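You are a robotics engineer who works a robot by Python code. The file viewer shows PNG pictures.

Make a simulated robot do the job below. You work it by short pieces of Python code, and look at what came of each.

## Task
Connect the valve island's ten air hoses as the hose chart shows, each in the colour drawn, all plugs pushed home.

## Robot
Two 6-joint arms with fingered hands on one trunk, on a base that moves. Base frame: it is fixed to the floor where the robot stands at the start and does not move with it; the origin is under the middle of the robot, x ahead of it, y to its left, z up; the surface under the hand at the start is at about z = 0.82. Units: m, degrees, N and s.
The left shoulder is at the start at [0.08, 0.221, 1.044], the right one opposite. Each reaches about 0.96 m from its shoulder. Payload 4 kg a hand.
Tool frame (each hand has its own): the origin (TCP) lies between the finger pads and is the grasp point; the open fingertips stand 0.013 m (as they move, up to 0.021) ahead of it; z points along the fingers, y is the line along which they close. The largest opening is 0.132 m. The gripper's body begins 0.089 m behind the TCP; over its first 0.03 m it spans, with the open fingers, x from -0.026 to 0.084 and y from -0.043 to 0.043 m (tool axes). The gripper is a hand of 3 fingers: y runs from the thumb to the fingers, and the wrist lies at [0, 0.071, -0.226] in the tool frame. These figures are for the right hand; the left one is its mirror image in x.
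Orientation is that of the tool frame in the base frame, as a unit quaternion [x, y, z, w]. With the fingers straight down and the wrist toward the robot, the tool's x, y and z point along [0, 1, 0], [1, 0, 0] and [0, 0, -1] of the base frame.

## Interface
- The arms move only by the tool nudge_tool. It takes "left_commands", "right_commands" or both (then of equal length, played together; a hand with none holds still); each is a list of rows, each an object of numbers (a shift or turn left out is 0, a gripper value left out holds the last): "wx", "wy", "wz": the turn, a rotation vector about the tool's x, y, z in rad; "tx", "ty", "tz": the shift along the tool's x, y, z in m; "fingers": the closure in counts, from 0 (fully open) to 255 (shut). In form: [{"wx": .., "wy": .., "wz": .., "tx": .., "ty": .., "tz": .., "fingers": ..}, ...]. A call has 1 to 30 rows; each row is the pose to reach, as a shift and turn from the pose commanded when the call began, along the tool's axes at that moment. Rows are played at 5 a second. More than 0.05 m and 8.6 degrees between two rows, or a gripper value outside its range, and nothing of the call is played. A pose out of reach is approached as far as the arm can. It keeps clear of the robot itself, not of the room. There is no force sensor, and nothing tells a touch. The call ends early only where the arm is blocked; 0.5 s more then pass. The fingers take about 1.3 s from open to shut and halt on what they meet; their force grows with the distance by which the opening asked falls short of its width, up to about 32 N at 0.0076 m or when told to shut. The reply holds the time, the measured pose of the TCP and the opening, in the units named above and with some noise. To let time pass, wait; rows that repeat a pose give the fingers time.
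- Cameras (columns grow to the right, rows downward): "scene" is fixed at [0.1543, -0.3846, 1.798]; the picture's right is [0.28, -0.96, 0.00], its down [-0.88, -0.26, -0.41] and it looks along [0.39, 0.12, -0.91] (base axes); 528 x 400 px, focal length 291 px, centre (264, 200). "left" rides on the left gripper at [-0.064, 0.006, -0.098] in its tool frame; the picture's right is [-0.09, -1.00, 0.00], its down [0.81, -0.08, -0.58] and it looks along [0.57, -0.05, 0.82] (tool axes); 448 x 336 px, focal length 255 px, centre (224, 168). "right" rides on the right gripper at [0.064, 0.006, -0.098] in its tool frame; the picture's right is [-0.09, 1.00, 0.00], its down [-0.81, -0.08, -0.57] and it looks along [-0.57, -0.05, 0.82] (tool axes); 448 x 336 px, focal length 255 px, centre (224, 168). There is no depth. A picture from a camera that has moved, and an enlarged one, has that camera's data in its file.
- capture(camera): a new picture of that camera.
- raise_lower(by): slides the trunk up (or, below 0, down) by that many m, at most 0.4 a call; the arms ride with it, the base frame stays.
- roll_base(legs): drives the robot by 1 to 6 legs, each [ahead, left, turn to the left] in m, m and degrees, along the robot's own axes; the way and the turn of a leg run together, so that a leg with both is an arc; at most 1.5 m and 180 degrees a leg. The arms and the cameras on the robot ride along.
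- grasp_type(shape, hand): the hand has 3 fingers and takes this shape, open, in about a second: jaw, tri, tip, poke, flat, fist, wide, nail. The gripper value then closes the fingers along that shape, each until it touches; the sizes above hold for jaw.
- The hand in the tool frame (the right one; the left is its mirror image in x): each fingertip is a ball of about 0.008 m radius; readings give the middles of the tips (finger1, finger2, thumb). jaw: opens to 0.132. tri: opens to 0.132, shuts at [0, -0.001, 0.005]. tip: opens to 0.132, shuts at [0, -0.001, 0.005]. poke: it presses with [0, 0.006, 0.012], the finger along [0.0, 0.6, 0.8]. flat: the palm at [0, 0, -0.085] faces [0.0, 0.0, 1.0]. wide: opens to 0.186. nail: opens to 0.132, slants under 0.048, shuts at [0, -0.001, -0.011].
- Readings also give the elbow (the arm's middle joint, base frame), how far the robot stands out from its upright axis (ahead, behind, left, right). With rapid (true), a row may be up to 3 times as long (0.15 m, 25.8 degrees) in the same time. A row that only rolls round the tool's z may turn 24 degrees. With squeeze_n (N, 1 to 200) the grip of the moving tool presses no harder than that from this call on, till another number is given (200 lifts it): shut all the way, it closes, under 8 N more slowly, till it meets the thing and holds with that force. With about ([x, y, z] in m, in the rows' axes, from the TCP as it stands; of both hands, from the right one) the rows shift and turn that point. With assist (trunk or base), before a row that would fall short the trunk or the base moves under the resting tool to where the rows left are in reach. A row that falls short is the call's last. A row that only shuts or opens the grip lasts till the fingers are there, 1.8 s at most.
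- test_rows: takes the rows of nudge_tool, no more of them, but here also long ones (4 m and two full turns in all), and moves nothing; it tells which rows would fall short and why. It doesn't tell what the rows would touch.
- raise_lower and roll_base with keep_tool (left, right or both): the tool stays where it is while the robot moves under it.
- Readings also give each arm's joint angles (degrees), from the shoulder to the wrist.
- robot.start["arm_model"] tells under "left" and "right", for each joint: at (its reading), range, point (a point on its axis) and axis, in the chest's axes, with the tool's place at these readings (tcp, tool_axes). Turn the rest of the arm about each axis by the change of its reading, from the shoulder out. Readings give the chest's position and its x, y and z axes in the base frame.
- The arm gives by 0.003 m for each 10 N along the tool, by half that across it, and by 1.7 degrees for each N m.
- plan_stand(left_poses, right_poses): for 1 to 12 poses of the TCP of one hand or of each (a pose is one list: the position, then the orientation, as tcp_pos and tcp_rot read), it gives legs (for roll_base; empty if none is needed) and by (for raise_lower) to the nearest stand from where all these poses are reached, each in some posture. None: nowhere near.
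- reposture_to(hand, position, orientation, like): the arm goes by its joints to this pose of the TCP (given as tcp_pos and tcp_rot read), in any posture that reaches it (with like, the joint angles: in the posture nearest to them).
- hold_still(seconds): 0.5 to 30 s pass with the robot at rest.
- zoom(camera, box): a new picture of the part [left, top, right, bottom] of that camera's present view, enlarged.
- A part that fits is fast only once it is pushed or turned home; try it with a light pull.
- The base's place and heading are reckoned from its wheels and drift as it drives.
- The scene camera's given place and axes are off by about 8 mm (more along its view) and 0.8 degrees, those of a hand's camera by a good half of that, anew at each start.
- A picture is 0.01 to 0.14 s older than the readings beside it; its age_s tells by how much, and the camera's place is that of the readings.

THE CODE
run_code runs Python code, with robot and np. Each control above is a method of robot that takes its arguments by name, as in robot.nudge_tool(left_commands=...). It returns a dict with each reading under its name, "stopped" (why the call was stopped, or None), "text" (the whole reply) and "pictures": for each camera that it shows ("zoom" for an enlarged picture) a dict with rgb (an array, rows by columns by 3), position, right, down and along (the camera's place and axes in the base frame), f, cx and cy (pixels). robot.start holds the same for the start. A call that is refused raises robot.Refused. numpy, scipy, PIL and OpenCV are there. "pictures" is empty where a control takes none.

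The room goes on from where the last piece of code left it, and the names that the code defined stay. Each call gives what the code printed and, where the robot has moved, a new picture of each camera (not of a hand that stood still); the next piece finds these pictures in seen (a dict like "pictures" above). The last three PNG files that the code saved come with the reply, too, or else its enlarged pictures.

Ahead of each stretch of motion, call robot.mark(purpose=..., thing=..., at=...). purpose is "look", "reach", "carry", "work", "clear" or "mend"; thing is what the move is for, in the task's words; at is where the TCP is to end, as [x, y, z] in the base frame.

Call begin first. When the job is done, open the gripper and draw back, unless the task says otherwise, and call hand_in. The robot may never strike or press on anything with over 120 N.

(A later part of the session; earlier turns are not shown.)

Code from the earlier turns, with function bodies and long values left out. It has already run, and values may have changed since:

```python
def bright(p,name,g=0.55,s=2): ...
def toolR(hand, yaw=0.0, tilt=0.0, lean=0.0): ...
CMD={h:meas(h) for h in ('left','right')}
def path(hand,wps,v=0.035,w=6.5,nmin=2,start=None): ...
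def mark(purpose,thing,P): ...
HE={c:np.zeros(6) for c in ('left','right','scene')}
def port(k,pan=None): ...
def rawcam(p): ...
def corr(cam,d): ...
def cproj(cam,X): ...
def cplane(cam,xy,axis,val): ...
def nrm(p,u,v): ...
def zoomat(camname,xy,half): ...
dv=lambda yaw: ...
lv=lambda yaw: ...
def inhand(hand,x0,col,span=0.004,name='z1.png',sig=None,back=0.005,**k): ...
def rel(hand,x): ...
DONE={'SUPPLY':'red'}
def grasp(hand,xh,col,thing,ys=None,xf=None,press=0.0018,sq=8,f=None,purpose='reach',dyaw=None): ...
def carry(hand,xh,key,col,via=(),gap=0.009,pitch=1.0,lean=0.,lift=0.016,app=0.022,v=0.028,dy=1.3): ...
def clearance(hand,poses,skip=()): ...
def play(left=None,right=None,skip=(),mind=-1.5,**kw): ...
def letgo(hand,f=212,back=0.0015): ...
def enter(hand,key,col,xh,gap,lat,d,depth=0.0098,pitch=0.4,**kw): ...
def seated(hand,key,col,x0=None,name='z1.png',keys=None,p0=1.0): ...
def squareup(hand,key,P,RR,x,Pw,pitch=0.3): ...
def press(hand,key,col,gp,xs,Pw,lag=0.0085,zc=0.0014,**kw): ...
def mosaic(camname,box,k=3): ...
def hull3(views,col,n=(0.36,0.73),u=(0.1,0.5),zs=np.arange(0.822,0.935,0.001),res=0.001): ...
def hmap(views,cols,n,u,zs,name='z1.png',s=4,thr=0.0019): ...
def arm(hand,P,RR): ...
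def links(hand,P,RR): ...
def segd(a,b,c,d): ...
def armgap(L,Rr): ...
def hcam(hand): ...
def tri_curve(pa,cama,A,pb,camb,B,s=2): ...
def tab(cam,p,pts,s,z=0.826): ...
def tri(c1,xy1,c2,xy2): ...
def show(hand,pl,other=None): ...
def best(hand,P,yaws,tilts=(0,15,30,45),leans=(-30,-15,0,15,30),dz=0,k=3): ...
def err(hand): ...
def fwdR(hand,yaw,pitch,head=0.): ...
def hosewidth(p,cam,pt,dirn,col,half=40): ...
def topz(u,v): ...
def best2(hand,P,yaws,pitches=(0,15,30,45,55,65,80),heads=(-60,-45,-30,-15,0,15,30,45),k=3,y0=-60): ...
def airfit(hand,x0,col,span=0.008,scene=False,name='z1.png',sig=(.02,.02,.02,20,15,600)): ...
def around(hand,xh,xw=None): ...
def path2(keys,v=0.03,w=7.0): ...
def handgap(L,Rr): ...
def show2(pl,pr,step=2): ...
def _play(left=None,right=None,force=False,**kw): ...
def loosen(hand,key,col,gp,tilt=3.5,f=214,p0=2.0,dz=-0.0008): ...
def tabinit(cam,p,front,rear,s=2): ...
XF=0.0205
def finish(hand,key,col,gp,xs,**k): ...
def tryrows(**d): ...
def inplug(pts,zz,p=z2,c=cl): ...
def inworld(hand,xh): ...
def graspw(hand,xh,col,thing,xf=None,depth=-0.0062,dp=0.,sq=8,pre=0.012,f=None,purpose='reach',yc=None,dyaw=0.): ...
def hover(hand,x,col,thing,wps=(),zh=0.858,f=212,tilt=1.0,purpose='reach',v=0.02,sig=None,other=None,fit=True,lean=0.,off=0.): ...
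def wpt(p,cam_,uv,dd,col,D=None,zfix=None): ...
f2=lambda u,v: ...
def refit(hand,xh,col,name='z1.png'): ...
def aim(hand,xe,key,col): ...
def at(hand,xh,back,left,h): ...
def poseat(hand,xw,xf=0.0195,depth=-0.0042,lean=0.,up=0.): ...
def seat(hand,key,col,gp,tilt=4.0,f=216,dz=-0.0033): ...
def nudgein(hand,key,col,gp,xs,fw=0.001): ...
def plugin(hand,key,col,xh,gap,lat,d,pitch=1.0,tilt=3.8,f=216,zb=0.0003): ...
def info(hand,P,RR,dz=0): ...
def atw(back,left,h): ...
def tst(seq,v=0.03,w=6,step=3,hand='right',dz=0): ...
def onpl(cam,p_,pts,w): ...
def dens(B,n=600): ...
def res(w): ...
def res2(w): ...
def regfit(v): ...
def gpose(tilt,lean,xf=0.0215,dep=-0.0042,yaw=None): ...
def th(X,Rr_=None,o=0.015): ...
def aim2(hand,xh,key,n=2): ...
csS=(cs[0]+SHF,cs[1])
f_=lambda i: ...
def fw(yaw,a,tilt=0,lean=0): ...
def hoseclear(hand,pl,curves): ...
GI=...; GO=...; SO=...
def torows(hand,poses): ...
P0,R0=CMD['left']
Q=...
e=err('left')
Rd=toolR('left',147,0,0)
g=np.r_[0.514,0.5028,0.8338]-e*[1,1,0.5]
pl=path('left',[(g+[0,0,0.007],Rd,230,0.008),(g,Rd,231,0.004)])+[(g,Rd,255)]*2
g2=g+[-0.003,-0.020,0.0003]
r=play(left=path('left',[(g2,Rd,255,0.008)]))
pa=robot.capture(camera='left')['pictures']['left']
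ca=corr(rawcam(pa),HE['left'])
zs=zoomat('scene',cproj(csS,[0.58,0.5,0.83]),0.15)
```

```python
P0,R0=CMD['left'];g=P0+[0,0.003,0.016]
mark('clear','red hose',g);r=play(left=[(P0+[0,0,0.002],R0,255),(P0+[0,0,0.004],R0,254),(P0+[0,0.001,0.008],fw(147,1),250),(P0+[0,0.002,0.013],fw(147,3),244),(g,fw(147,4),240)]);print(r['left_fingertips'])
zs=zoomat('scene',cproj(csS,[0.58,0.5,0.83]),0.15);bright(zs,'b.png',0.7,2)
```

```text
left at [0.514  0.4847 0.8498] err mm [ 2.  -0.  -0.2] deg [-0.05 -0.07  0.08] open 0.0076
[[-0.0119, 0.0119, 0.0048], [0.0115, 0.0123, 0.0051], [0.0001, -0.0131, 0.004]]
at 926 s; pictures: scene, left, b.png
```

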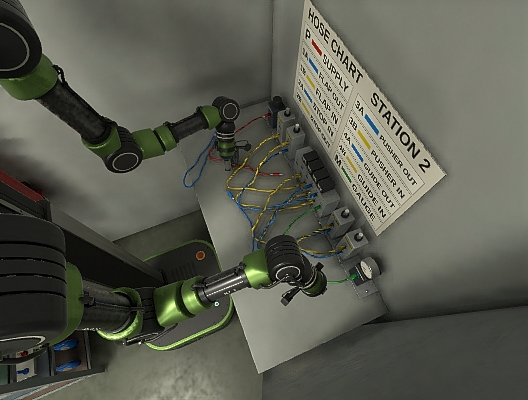

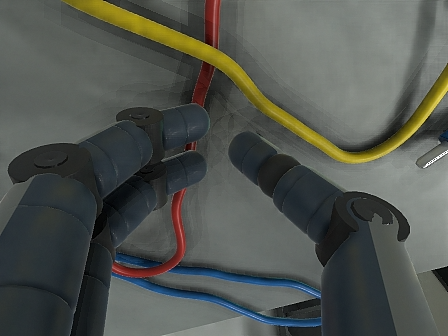

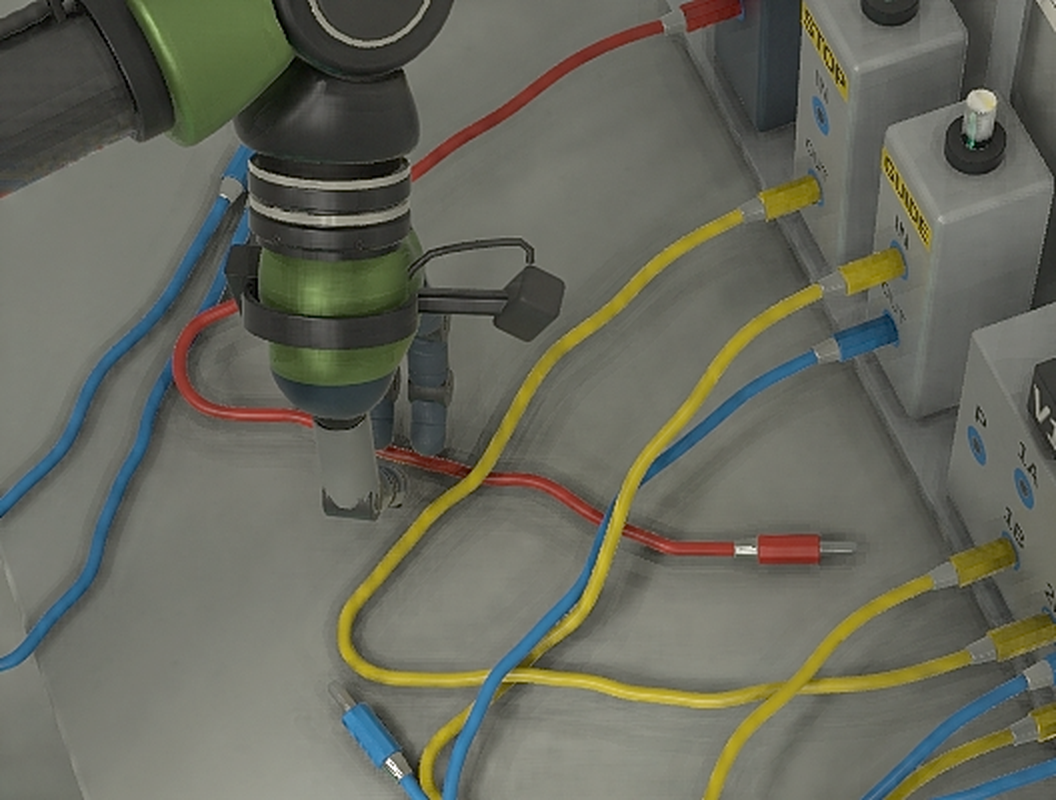

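```python
F=cplane(csS,nrm(zs,820/2,549/2),2,0.828);Tl=cplane(csS,nrm(zs,735/2,549/2),2,0.828);yaw=np.degrees(np.arctan2(*(F-Tl)[1::-1]));print(F,yaw)
x=np.r_[F,yaw,0,0]
g=x[:3]-XF*dv(x[3]);hov=np.r_[g[:2],0.858];Rh=toolR('left',x[3],1,0)
wps=[(np.array([0.526,0.48,0.885]),fw(138,22),232),(np.array([0.555,0.462,0.905]),fw(100,36),224),(np.array([0.585,0.43,0.92]),fw(55,32),218),(np.array([0.625,0.385,0.905]),fw(5,10),214),(hov,Rh,212,0.02)]
pl=path('left',wps,w=7.8)
print(len(pl),[info('left',p[0],p[1])[0] for p in pl],clearance('left',pl),hoseclear('left',pl,[GO,GI,SO]));t=tryrows(left=pl).splitlines()[0];print(t)
if t.startswith('every'):
    mark('reach','red hose free plug',hov);r=play(left=pl)
    xh=inhand('left',rel('left',x),'red',span=0.008,sig=[.02,.02,.002,20,.5,600],back=0.008);print(inworld('left',xh))
```

```text
[0.6652 0.3825 0.828 ] -23.131758231482728
26 [4, 5, 8, 9, 10, 10, 12, 13, 13, 12, 10, 9, 9, 9, 9, 8, 8, 8, 9, 11, 13, 16, 21, 26, 31, 33] {'plug GUIDE IN': 12.0} [(np.float64(19.3), 25), (np.float64(1.1), 25), (np.float64(14.7), 0)]
every row is in reach
left near: {'plug GUIDE IN': 12.0}
left at [0.6456 0.3898 0.8573] err mm [-0.8 -0.8 -0.7] deg [-0.08 -0.03 -0.18] open 0.0197
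plug [ 0.0196  0.0033 -0.0297] yaw 0.4 pitch -1.0 roll -2 n [133, 46, 24] med res 0.20 score 0.94
[  0.6653   0.3849   0.8279 -22.94     0.094   -2.3549]
at 932 s; pictures: scene, left, z1.png
```

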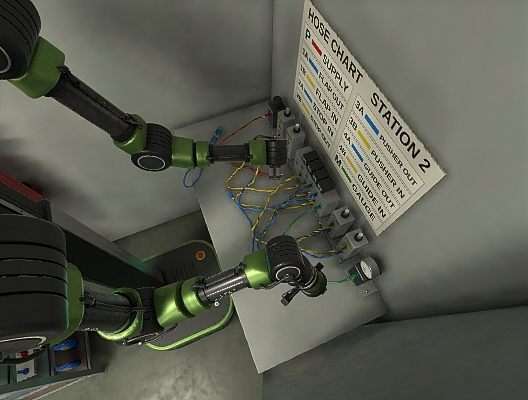

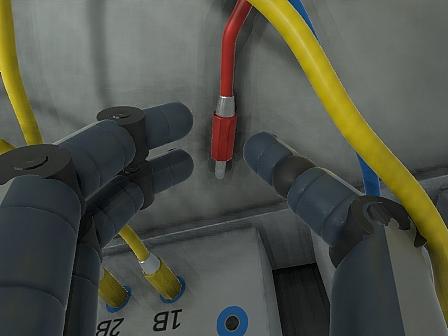

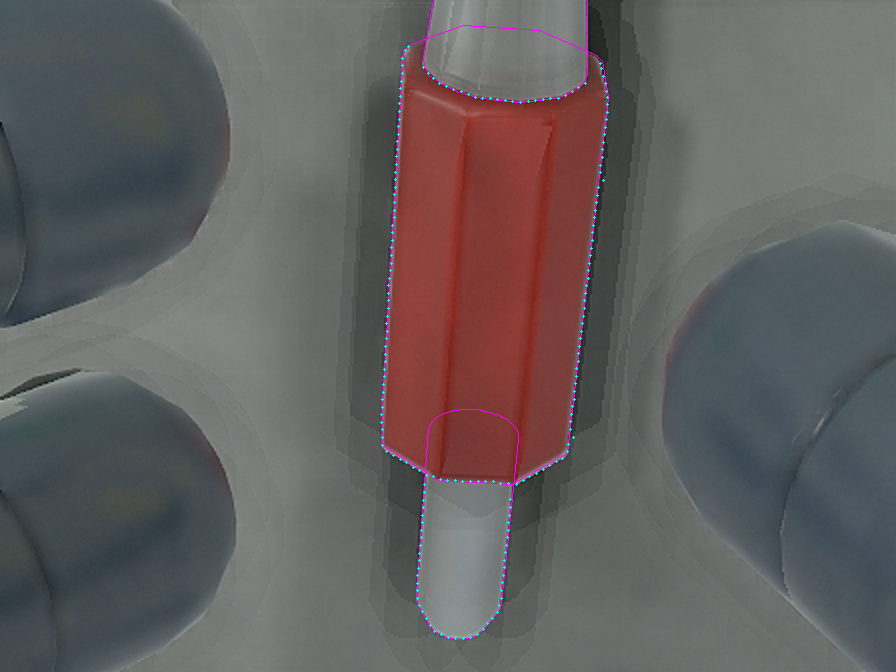

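```python
xh=grasp('left',xh,'red','red hose free plug',xf=0.021,press=0.0014)
print(xh)
```

```text
left near: {'plug GUIDE OUT': 13.0, 'plug GUIDE IN': 12.1}
left at [0.6466 0.3931 0.8359] err mm [ 0.1 -0.2  2.2] deg [ 0.08 -0.22 -0.14] open 0.0053
[[-0.0115, 0.0103, 0.0063], [0.0124, 0.011, 0.006], [0.0, -0.0138, 0.0056]]
plug [ 0.0206  0.0025 -0.0075] yaw 3.0 pitch -1.0 roll -3 n [88, 40, 22] med res 0.33 score 0.76
[ 0.0206  0.0025 -0.0075  2.9931 -1.0165 -3.4662]
at 934 s; pictures: scene, left, z1.png
```

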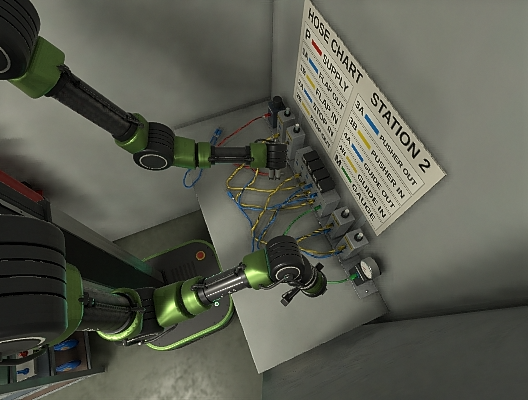

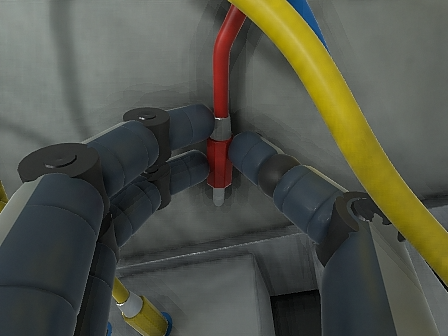

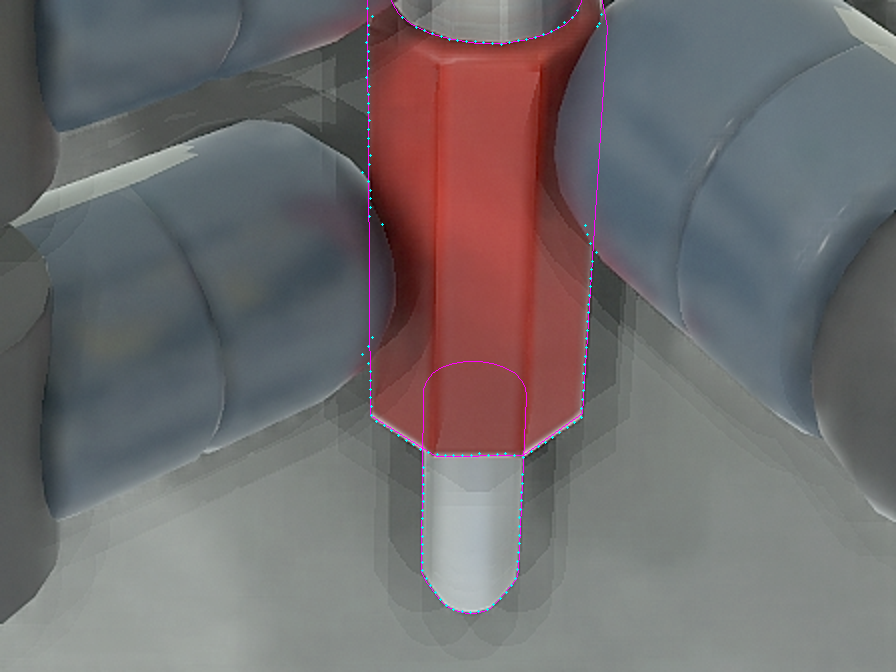

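```python
P0,R0=CMD['left']
g=P0+[0.003,-0.003,0.018]
mark('carry','red hose plug to P',port('P')+[-0.045,0,0.007]);r=play(left=path('left',[(g,R0,255,0.008)]));print(r['left_fingertips'])
xh=refit('left',xh,'red');print(xh)
```

```text
left near: {'plug GUIDE IN': 13.2}
left at [0.6484 0.391  0.8499] err mm [-1.1  0.7 -1.8] deg [-0.19 -0.05 -0.14] open 0.0036
[[-0.0129, 0.0112, 0.0063], [0.0124, 0.011, 0.006], [0.0002, -0.0123, 0.0042]]
plug [ 0.021   0.002  -0.0088] yaw 3.6 pitch -1.5 roll 3 n [84, 41, 22] med res 0.25 score None
[ 0.021   0.002  -0.0088  3.5618 -1.5092  2.6568]
at 935 s; pictures: scene, left, z1.png
```

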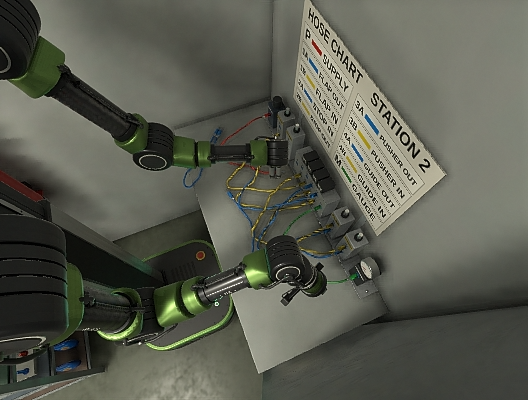

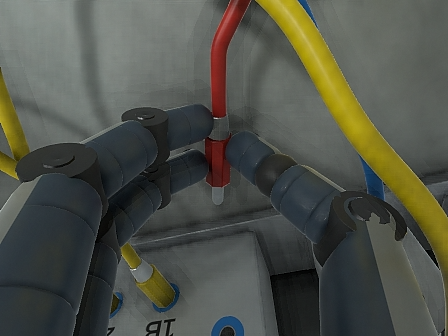

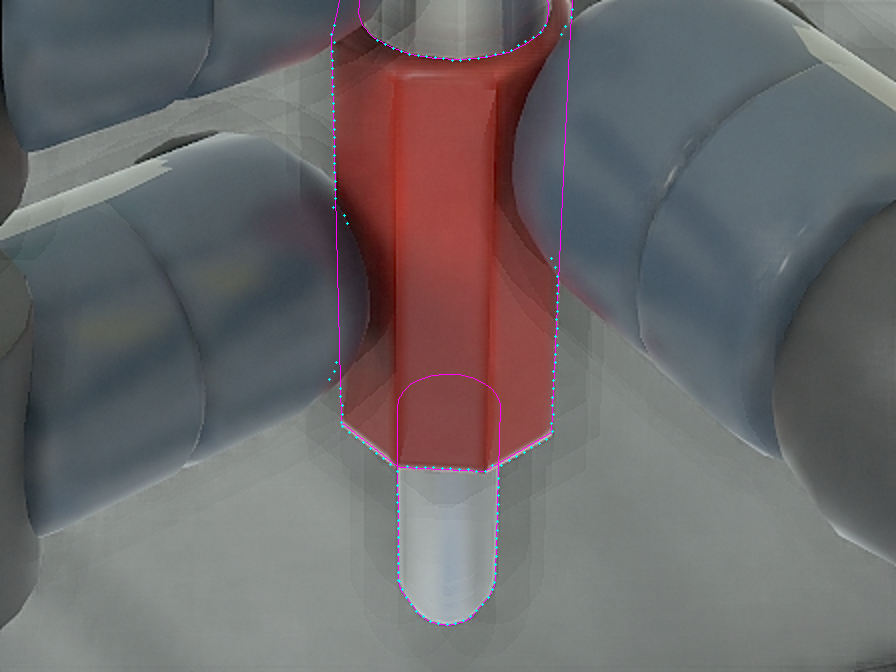

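```python
g=np.array([0.660,0.374,0.856]);Rg=toolR('left',-6,3,0)
r=play(left=path('left',[(g,Rg,255,0.008)],w=4));print(r['left_fingertips'])
xh=refit('left',xh,'red');print(xh)
```

```text
left near: {'plug GUIDE IN': 13.9, 'plug 1B': 4.9}
left at [0.6594 0.3744 0.8569] err mm [-0.6  0.4  0.9] deg [0.15 0.07 0.13] open 0.0036
[[-0.0129, 0.0112, 0.0063], [0.0124, 0.011, 0.006], [0.0002, -0.0123, 0.0042]]
plug [ 0.021   0.0019 -0.0088] yaw 3.3 pitch -1.5 roll 3 n [86, 40, 24] med res 0.26 score None
[ 0.021   0.0019 -0.0088  3.3047 -1.5278  2.6033]
at 937 s; pictures: scene, left, z1.png
```

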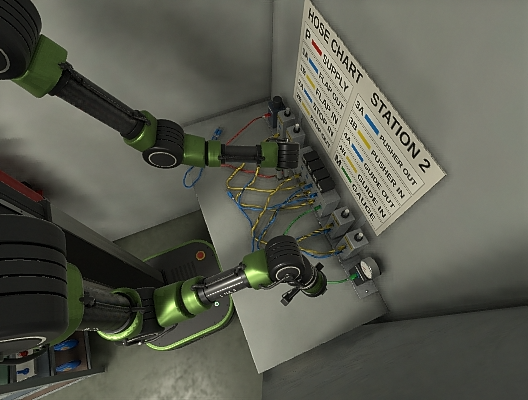

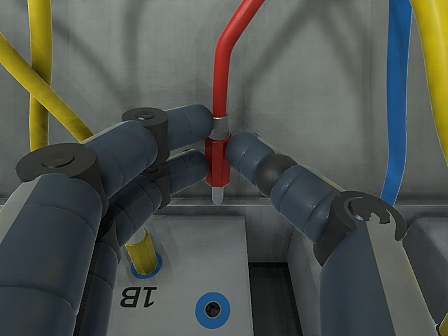

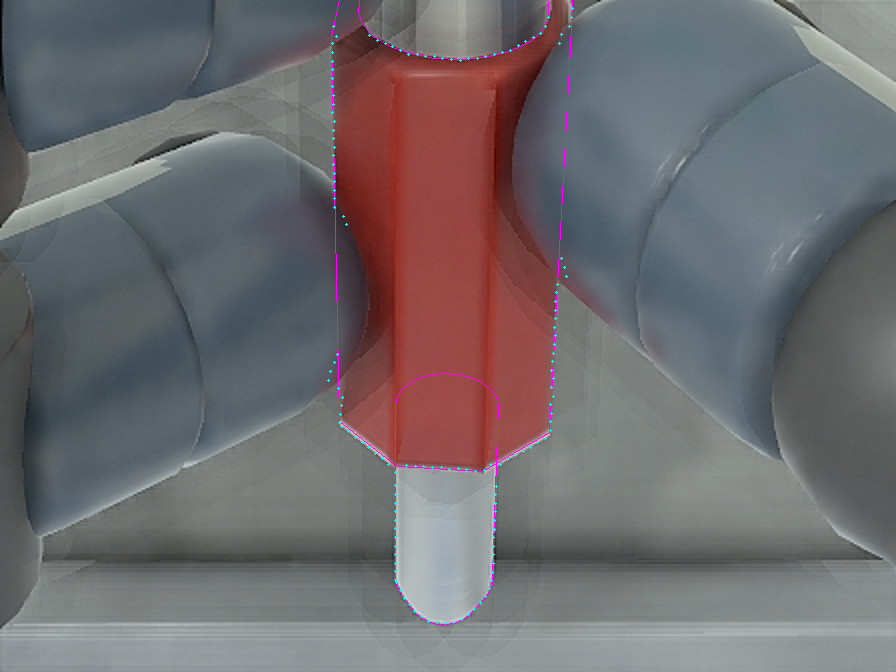

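```python
xh,gap,lat,d=carry('left',xh,'P','red',via=[((0.662,0.372,0.884),None)],lift=0,dy=0,v=0.012,app=0.010,pitch=2.0,gap=0.009)
print(xh,gap,lat,d)
```

```text
left near: {'plug 1B': 6.1}
left at [0.6795 0.3685 0.8974] err mm [-0.1 -1.5 -0.5] deg [-0.08  0.1  -0.01] open 0.0039
[[-0.0122, 0.01, 0.0051], [0.0124, 0.011, 0.006], [0.0002, -0.0123, 0.0042]]
plug [ 0.0214  0.002  -0.0085] yaw 3.8 pitch 1.4 roll 3 n [81, 44, 21] med res 0.17 score None
left {'P': [1.26, 0.16, 8.531, 111], '1A': [1.28, 0.05, 8.564, 118]}
P tip gap 9.5 mm, off u -0.85 z 0.05, yaw 0.5 pitch 4.9; body gap 25.2 | hand-cmd [-0.9 -1.1 -1.5]
[ 0.0214  0.002  -0.0085  3.794   1.4432  2.8525] 0.009536003828231939 [-0.     -0.0008  0.    ] [ 0.9964 -0.0067  0.0848]
at 939 s; pictures: scene, left, z1.png
```

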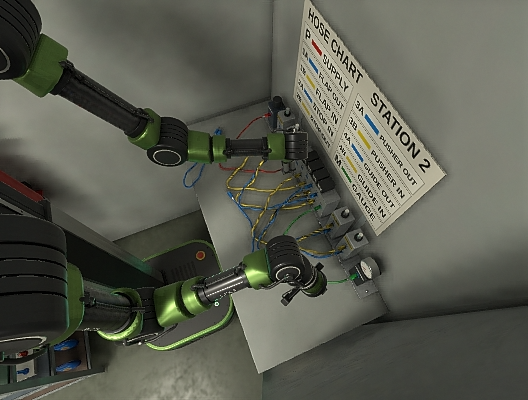

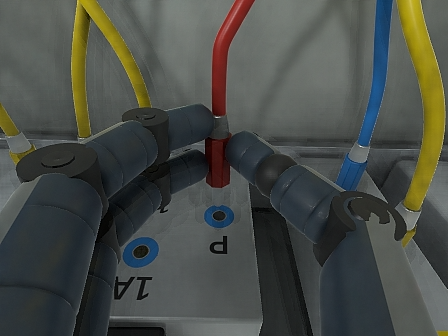

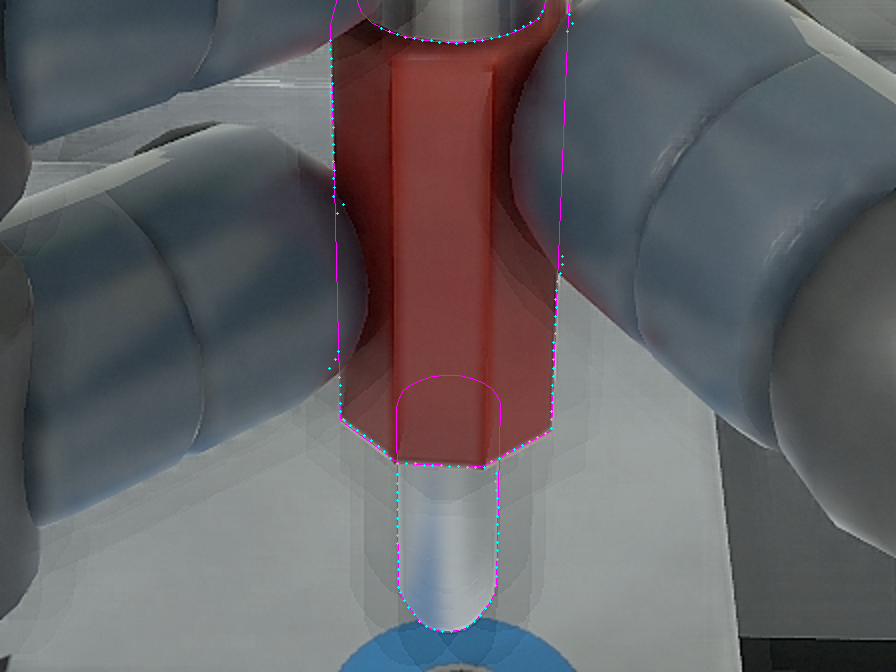

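```python
gap2,lat2,d2=aim2('left',xh,'P')
gp,xs,Pw=enter('left','P','red',xh,(gap+gap2)/2,(lat+lat2)/2-[0,0,0.0003],d,pitch=1.8)
print(gp,xs)
```

```text
[-0.  0.  0.] [ 9.32 -0.01 -0.84 -0.14]
[-0.02  0.    0.01] [ 9.29 -0.01 -0.84 -0.17]
left near: {'island': 5.5, 'valves': 11.1}
left at [0.6961 0.3707 0.8989] err mm [-3.1 -0.1 -1.4] deg [ 0.01  0.46 -0.04] open 0.0034
[[-0.0122, 0.01, 0.0051], [0.0123, 0.0115, 0.0067], [0.0002, -0.0123, 0.0042]]
P body gap 8.1 mm off [ 0.2 -0.3] yaw -0.4 pitch 2.9 nfer 23 ring (8.531, 68) | in hand [21.5  1.8 -8.8] [3.5 2.8] hand-socket [-29.6   0.1   8.5] hand-cmd [-2.9 -0.8 -1.3]
0.008089657804620367 [ 0.0215  0.0018 -0.0088  3.4543  2.7879  3.6849]
at 941 s; pictures: scene, left, z1.png
```

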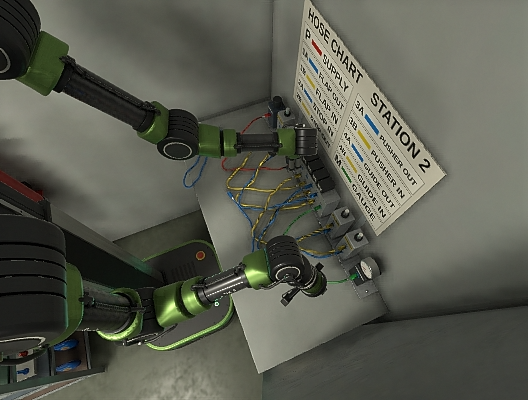

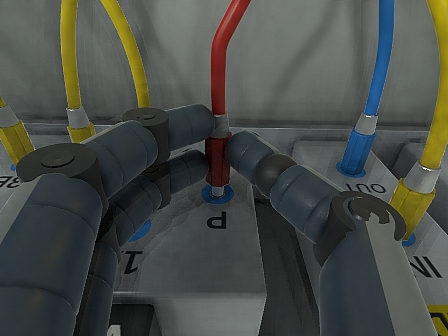

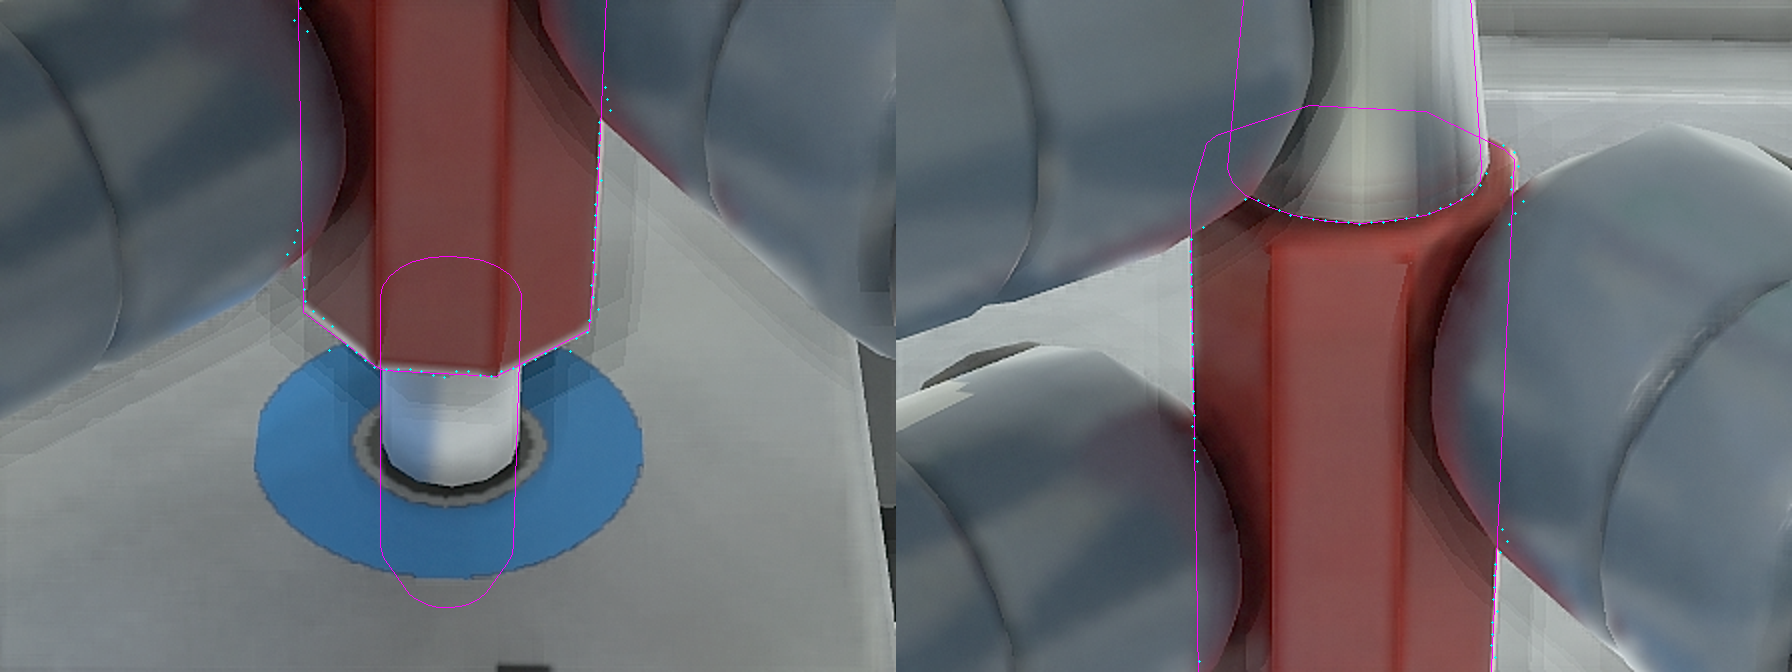

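```python
gp,xs,Pw=seat('left','P','red',gp,tilt=4,dz=-0.003,f=219)
print(gp,xs,DONE.get('P'))
```

```text
left near: {'island': 5.6, 'valves': 11.1, 'plug 1B': 12.9}
left at [0.692  0.371  0.8929] err mm [-0.7  1.4  0.4] deg [-0.17 -0.19 -0.05] open 0.0192
P body gap 7.8 mm off [ 0.4 -0.6] yaw -0.9 pitch 5.0 nfer 25 ring (8.509, 68) | in hand [26.2  2.5 -4.4] [1.7 0.8] hand-socket [-34.4  -0.5   1.8] hand-cmd [-1.1 -0.2 -0.3]
at home: {'island': 2.5, 'valves': 9.1}
left near: {'GUIDE': 10.9, 'island': -6.2, 'valves': 0.3, 'plug 1B': 13.2}
left at [0.7026 0.3697 0.8939] err mm [-8.5 -0.  -2.4] deg [0.03 0.77 0.11] open 0.009
[[-0.0122, 0.0088, 0.0042], [0.0109, 0.0115, 0.0052], [-0.0001, -0.0126, 0.0028]]
P body gap -0.7 mm off [ 0.3 -0. ] yaw -0.9 pitch 1.9 nfer 22 ring (8.457, 68) | in hand [24.4  2.  -3.6] [ 1.5 -1.3] hand-socket [-23.9  -0.3   2.2] hand-cmd [-9.1 -0.  -3.7]
left near: {'GUIDE': 12.0, 'island': -4.8, 'valves': 1.8}
left at [0.7014 0.3698 0.8939] err mm [ 2.6 -0.1 -1. ] deg [-0.17 -0.19 -0.05] open 0.0089
P body gap -0.7 mm off [ 0.2 -0. ] yaw -0.6 pitch 0.5 nfer 21 ring (8.457, 68) | in hand [25.3  2.2 -4.7] [ 2.  -3.7] hand-socket [-25.   -0.4   2.9] hand-cmd [ 2.1 -0.3 -1.6]
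DONE P
-0.0007240520216814505 [ 0.0253  0.0022 -0.0047  1.9819 -3.6836  6.3583] red
at 947 s; pictures: scene, left, z1.png, z2.png
```

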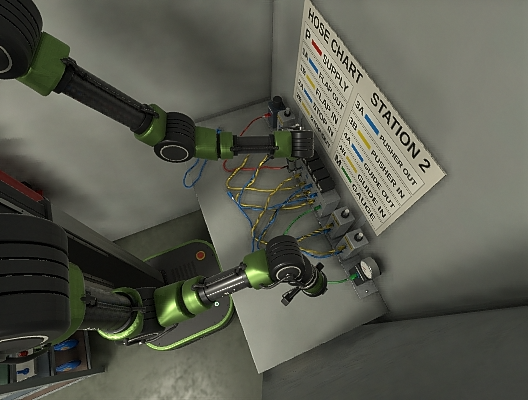

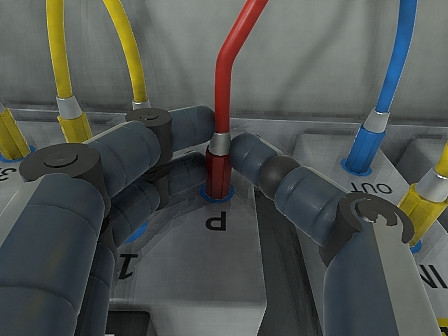

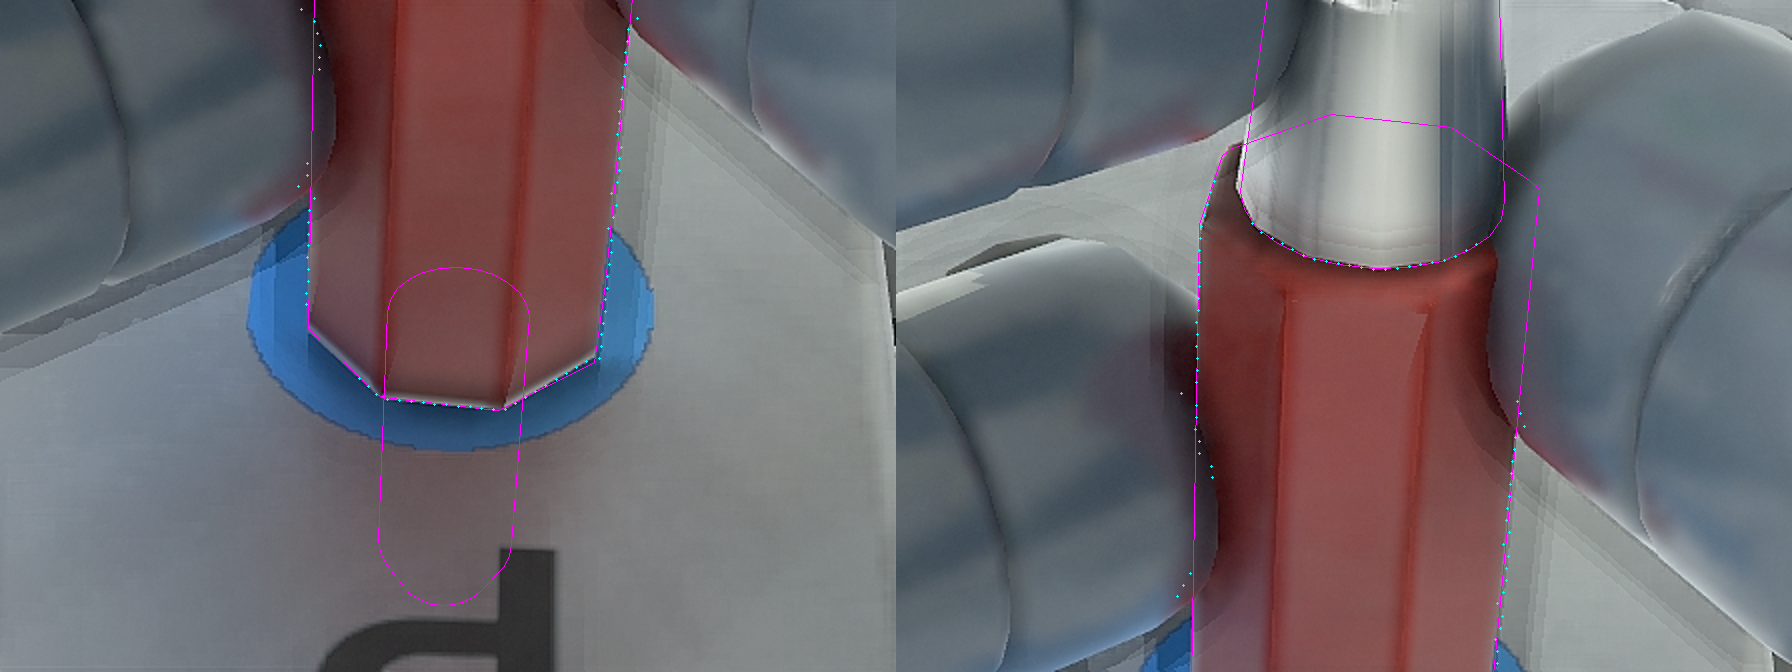

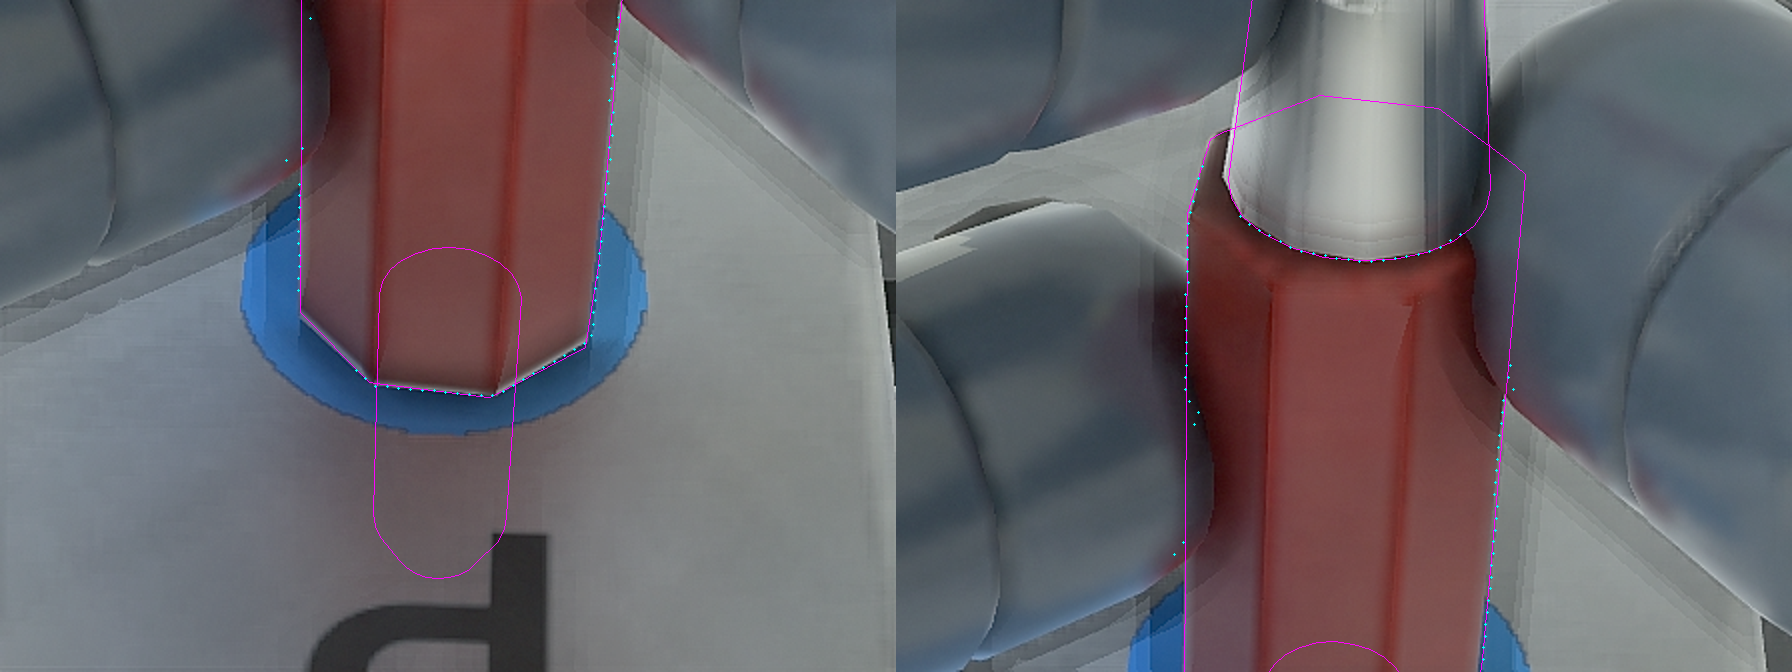

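```python
wps=letgo('left',218)
hov=np.array([0.50,0.645,0.905])
pl=path('left',wps+[(np.array([0.665,0.39,0.945]),toolR('left',2,4,0),214,0.03),(np.array([0.57,0.54,0.935]),toolR('left',25,5,-5),214,0.04),(hov,toolR('left',48,3,-6),214,0.035)])
print([info('left',p[0],p[1])[0] for p in pl],hoseclear('left',pl,[GO,GI,SO]))
mark('reach','blue hose plug for 2A',hov);r=play(left=pl,skip=['plug P'],mind=-6)
pa=robot.capture(camera='left')['pictures']['left'];ca=corr(rawcam(pa),HE['left']);bright(pa,'a.png',0.7,2)
zs=zoomat('scene',cproj(csS,[0.53,0.45,0.83]),0.2);bright(zs,'b.png',0.7,2)
```

```text
left near: {'island': 4.7, 'valves': 11.3, 'plug 1B': 14.5, 'plug P': 2.4}
left at [0.6991 0.3699 0.8944] err mm [-1.3  0.  -0.5] deg [-0.16  0.06  0.05] open 0.0209
[22, 21, 19, 13, 9, 7, 6, 6, 6, 5, 5, 5, 5, 5] [(np.float64(57.0), 0), (np.float64(28.0), 5), (np.float64(75.1), 8)]
left near: {'island': 4.9, 'valves': 11.2}
left at [0.4992 0.647  0.9044] err mm [-0.8  2.  -0.6] deg [-0.21 -0.12 -0.15] open 0.0216
at 951 s; pictures: scene, left, a.png, b.png
```

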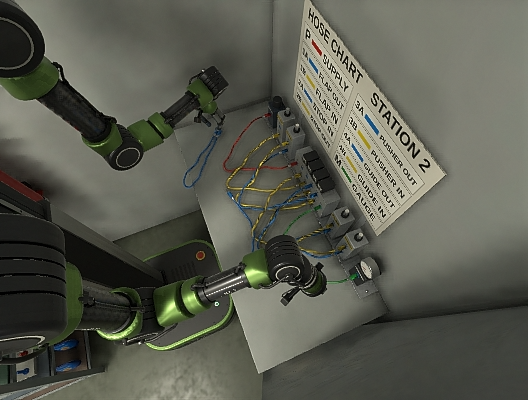

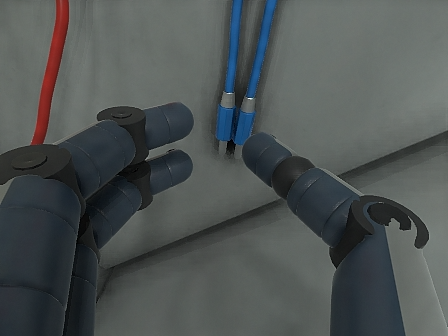

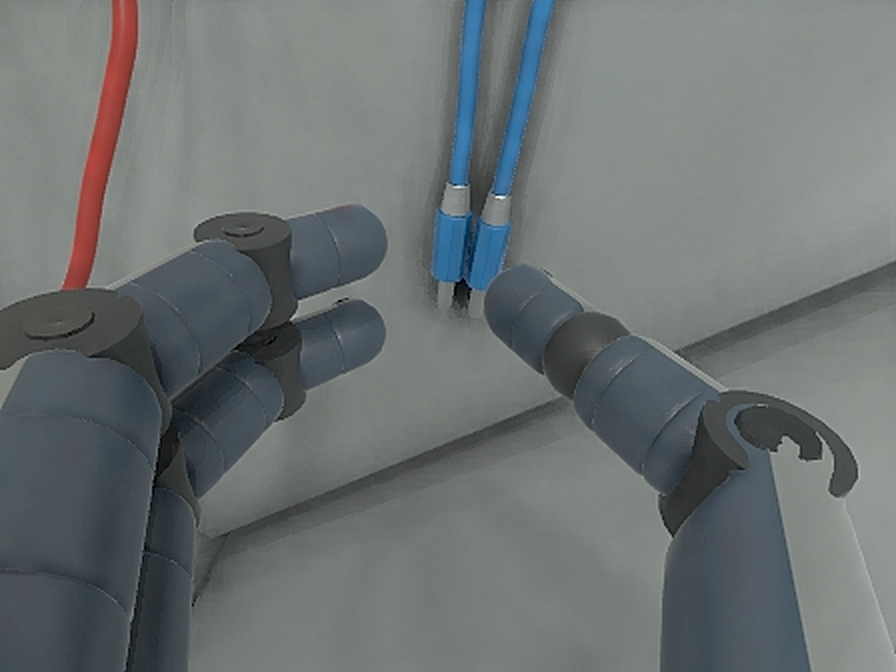

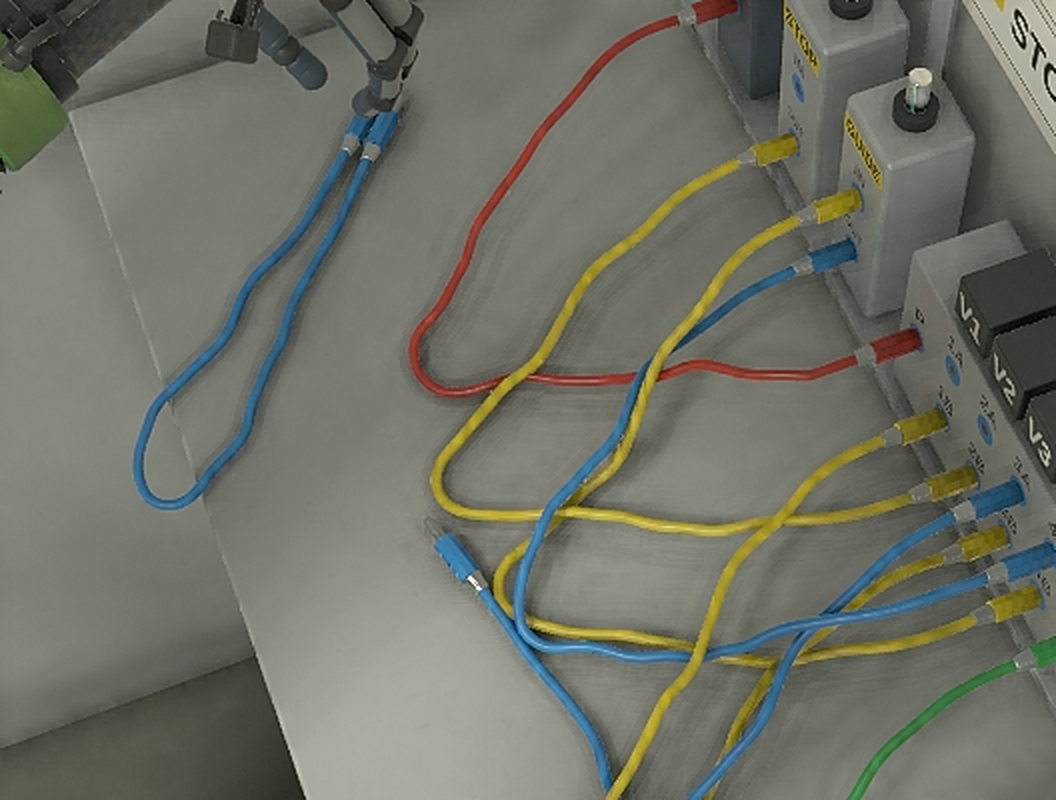

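```python
xr=inhand('left',rel('left',np.r_[0.5268,0.6736,0.8275,48,0,-20]),'blue',span=0.003,sig=[.02,.02,.002,20,1,600],back=0.008);XR=inworld('left',xr);print(XR)
Xl=cplane(ca,nrm(pa,483/2,285/2),2,0.8275)
xl=inhand('left',rel('left',np.r_[Xl,42,0,0]),'blue',span=0.003,sig=[.02,.02,.002,20,1,600],back=0.008,name='z2.png');XL=inworld('left',xl);print(XL)
Rr=np.array([cplane(ca,nrm(pa,a[0]/2,a[1]/2),2,0.825) for a in [(460,175),(465,120),(470,60),(475,5)]]);Ll=np.array([cplane(ca,nrm(pa,a[0]/2,a[1]/2),2,0.825) for a in [(504,188),(517,125),(531,62),(543,5)]])
for Q in (Rr,Ll): print(np.c_[-(Q-XR[:3])@dv(XR[3]),(Q-XR[:3])@lv(XR[3])].round(4).tolist())
tab(csS,zs,[(365,165),(335,235),(297,295),(280,350),(255,395),(240,445),(195,495),(165,505),(140,465),(158,400),(220,345),(250,285),(300,230),(345,155)],2,0.824)
print('red');tab(csS,zs,[(600,65),(540,135),(480,225),(455,290),(415,350),(440,392),(500,382)],2,0.826)
```

```text
plug [ 0.0333  0.0058 -0.0781] yaw -0.8 pitch -2.8 roll -17 n [121, 49, 24] med res 0.21 score 0.78
[  0.5261   0.673    0.828   47.0578   0.1964 -17.1897]
plug [ 0.035   0.0187 -0.0767] yaw -3.2 pitch -3.2 roll -14 n [94, 50, 20] med res 0.22 score 0.75
[  0.5175   0.6828   0.828   44.6463   0.105  -14.4781]
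[[0.0371, 0.0013], [0.055, 0.0009], [0.0721, 0.0003], [0.086, 0.0]]
[[0.0347, 0.0169], [0.0556, 0.0175], [0.0737, 0.0184], [0.088, 0.0188]]
(365, 165) [0.5   0.645 0.824]
(335, 235) [0.467 0.604 0.824]
(297, 295) [0.433 0.573 0.824]
(280, 350) [0.413 0.541 0.824]
(255, 395) [0.39  0.518 0.824]
(240, 445) [0.373 0.49  0.824]
(195, 495) [0.34  0.47  0.824]
(165, 505) [0.323 0.47  0.824]
(140, 465) [0.318 0.5   0.824]
(158, 400) [0.339 0.536 0.824]
(220, 345) [0.382 0.558 0.824]
(250, 285) [0.41  0.59  0.824]
(300, 230) [0.449 0.616 0.824]
(345, 155) [0.491 0.657 0.824]
red
(600, 65) [0.657 0.659 0.826]
(540, 135) [0.604 0.623 0.826]
(480, 225) [0.548 0.576 0.826]
(455, 290) [0.518 0.539 0.826]
(415, 350) [0.483 0.509 0.826]
(440, 392) [0.487 0.477 0.826]
(500, 382) [0.52  0.47  0.826]
at 951 s; pictures: z1.png, z2.png
```

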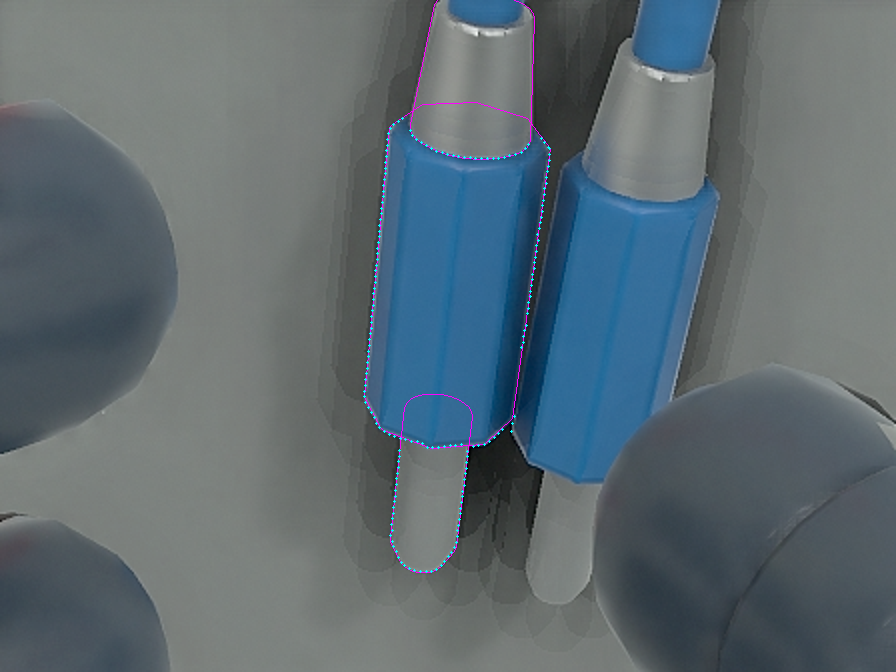

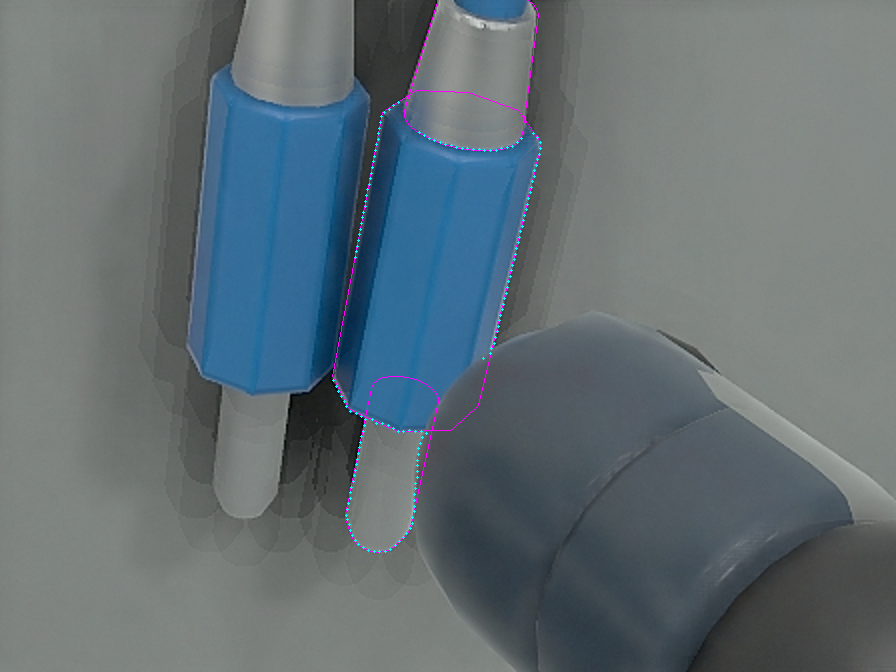

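```python
print(r['left_fingertips']);yt=-r['left_fingertips'][2][1]
xw=XR.copy();e=err('left');Rg=toolR('left',47,1,0)
wps=[(atw(0.056,0.0092-yt,0.030),toolR('left',47,2,-2),214,0.02),(atw(0.056,0.0092-yt,0.016),Rg,214,0.01),(atw(0.056,0.0092-yt,0.0078),Rg,214,0.005)]
pl=path('left',wps);print([info('left',p[0],p[1])[0] for p in pl],clearance('left',pl))
mark('reach','blue hose plug for 2A',atw(0.021,0,0.007));r=play(left=pl);print(r['left_fingertips'])
pa=robot.capture(camera='left')['pictures']['left'];ca=corr(rawcam(pa),HE['left']);bright(pa,'a.png',0.7,2)
```

```text
[[-0.0118, 0.019, 0.005], [0.0125, 0.0195, 0.0045], [0.0007, -0.0191, 0.0038]]
[5, 6, 7, 8, 8, 9, 9, 9] {}
left at [0.4951 0.6242 0.836 ] err mm [-0.9  1.  -0.4] deg [-0.19 -0.09 -0.01] open 0.0216
[[-0.0118, 0.019, 0.005], [0.0125, 0.0195, 0.0045], [0.0007, -0.0191, 0.0038]]
at 953 s; pictures: scene, left, a.png
```

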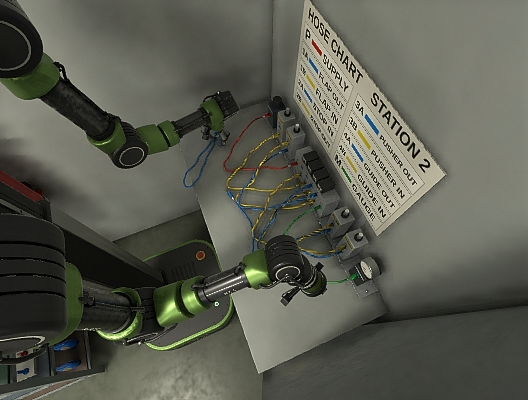

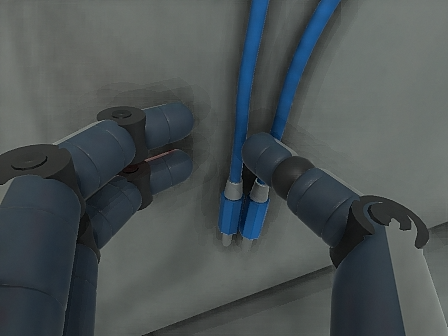

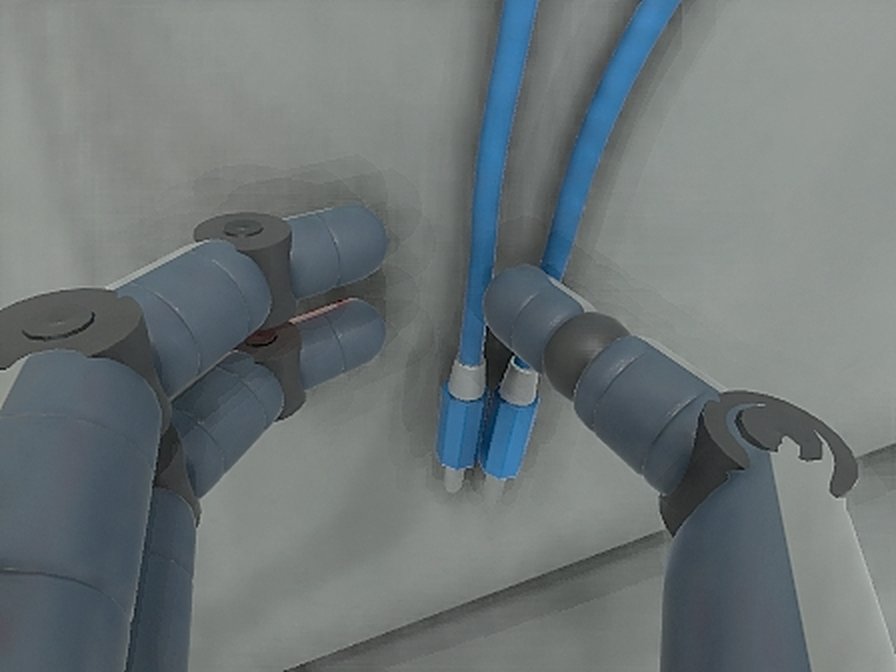

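```python
e=err('left')
wps=[(atw(0.055,-0.006,0.0068),Rg,214,0.003),(atw(0.049,0.002,0.0068),Rg,213,0.005),(atw(0.021,0.000,0.0070),Rg,212,0.008)]
pl=path('left',wps);r=play(left=pl);print(r['left_fingertips'])
xh=inhand('left',rel('left',xw),'blue',span=0.006,sig=[.02,.02,.002,20,1,600]);print(xh)
pa=robot.capture(camera='left')['pictures']['left'];ca=corr(rawcam(pa),HE['left']);bright(pa,'a.png',0.7,2)
```

```text
left at [0.5112 0.657  0.8361] err mm [-1.4  0.4  0.8] deg [0.02 0.33 0.1 ] open 0.0221
[[-0.0118, 0.019, 0.005], [0.0125, 0.0195, 0.0045], [-0.0003, -0.022, 0.0046]]
plug [ 0.0288 -0.0039 -0.0083] yaw 11.1 pitch -0.6 roll 3 n [51, 29, 0] med res 1.22 score 0.2
[ 0.0288 -0.0039 -0.0083 11.0524 -0.5665  3.4114]
at 956 s; pictures: scene, left, z1.png, a.png
```

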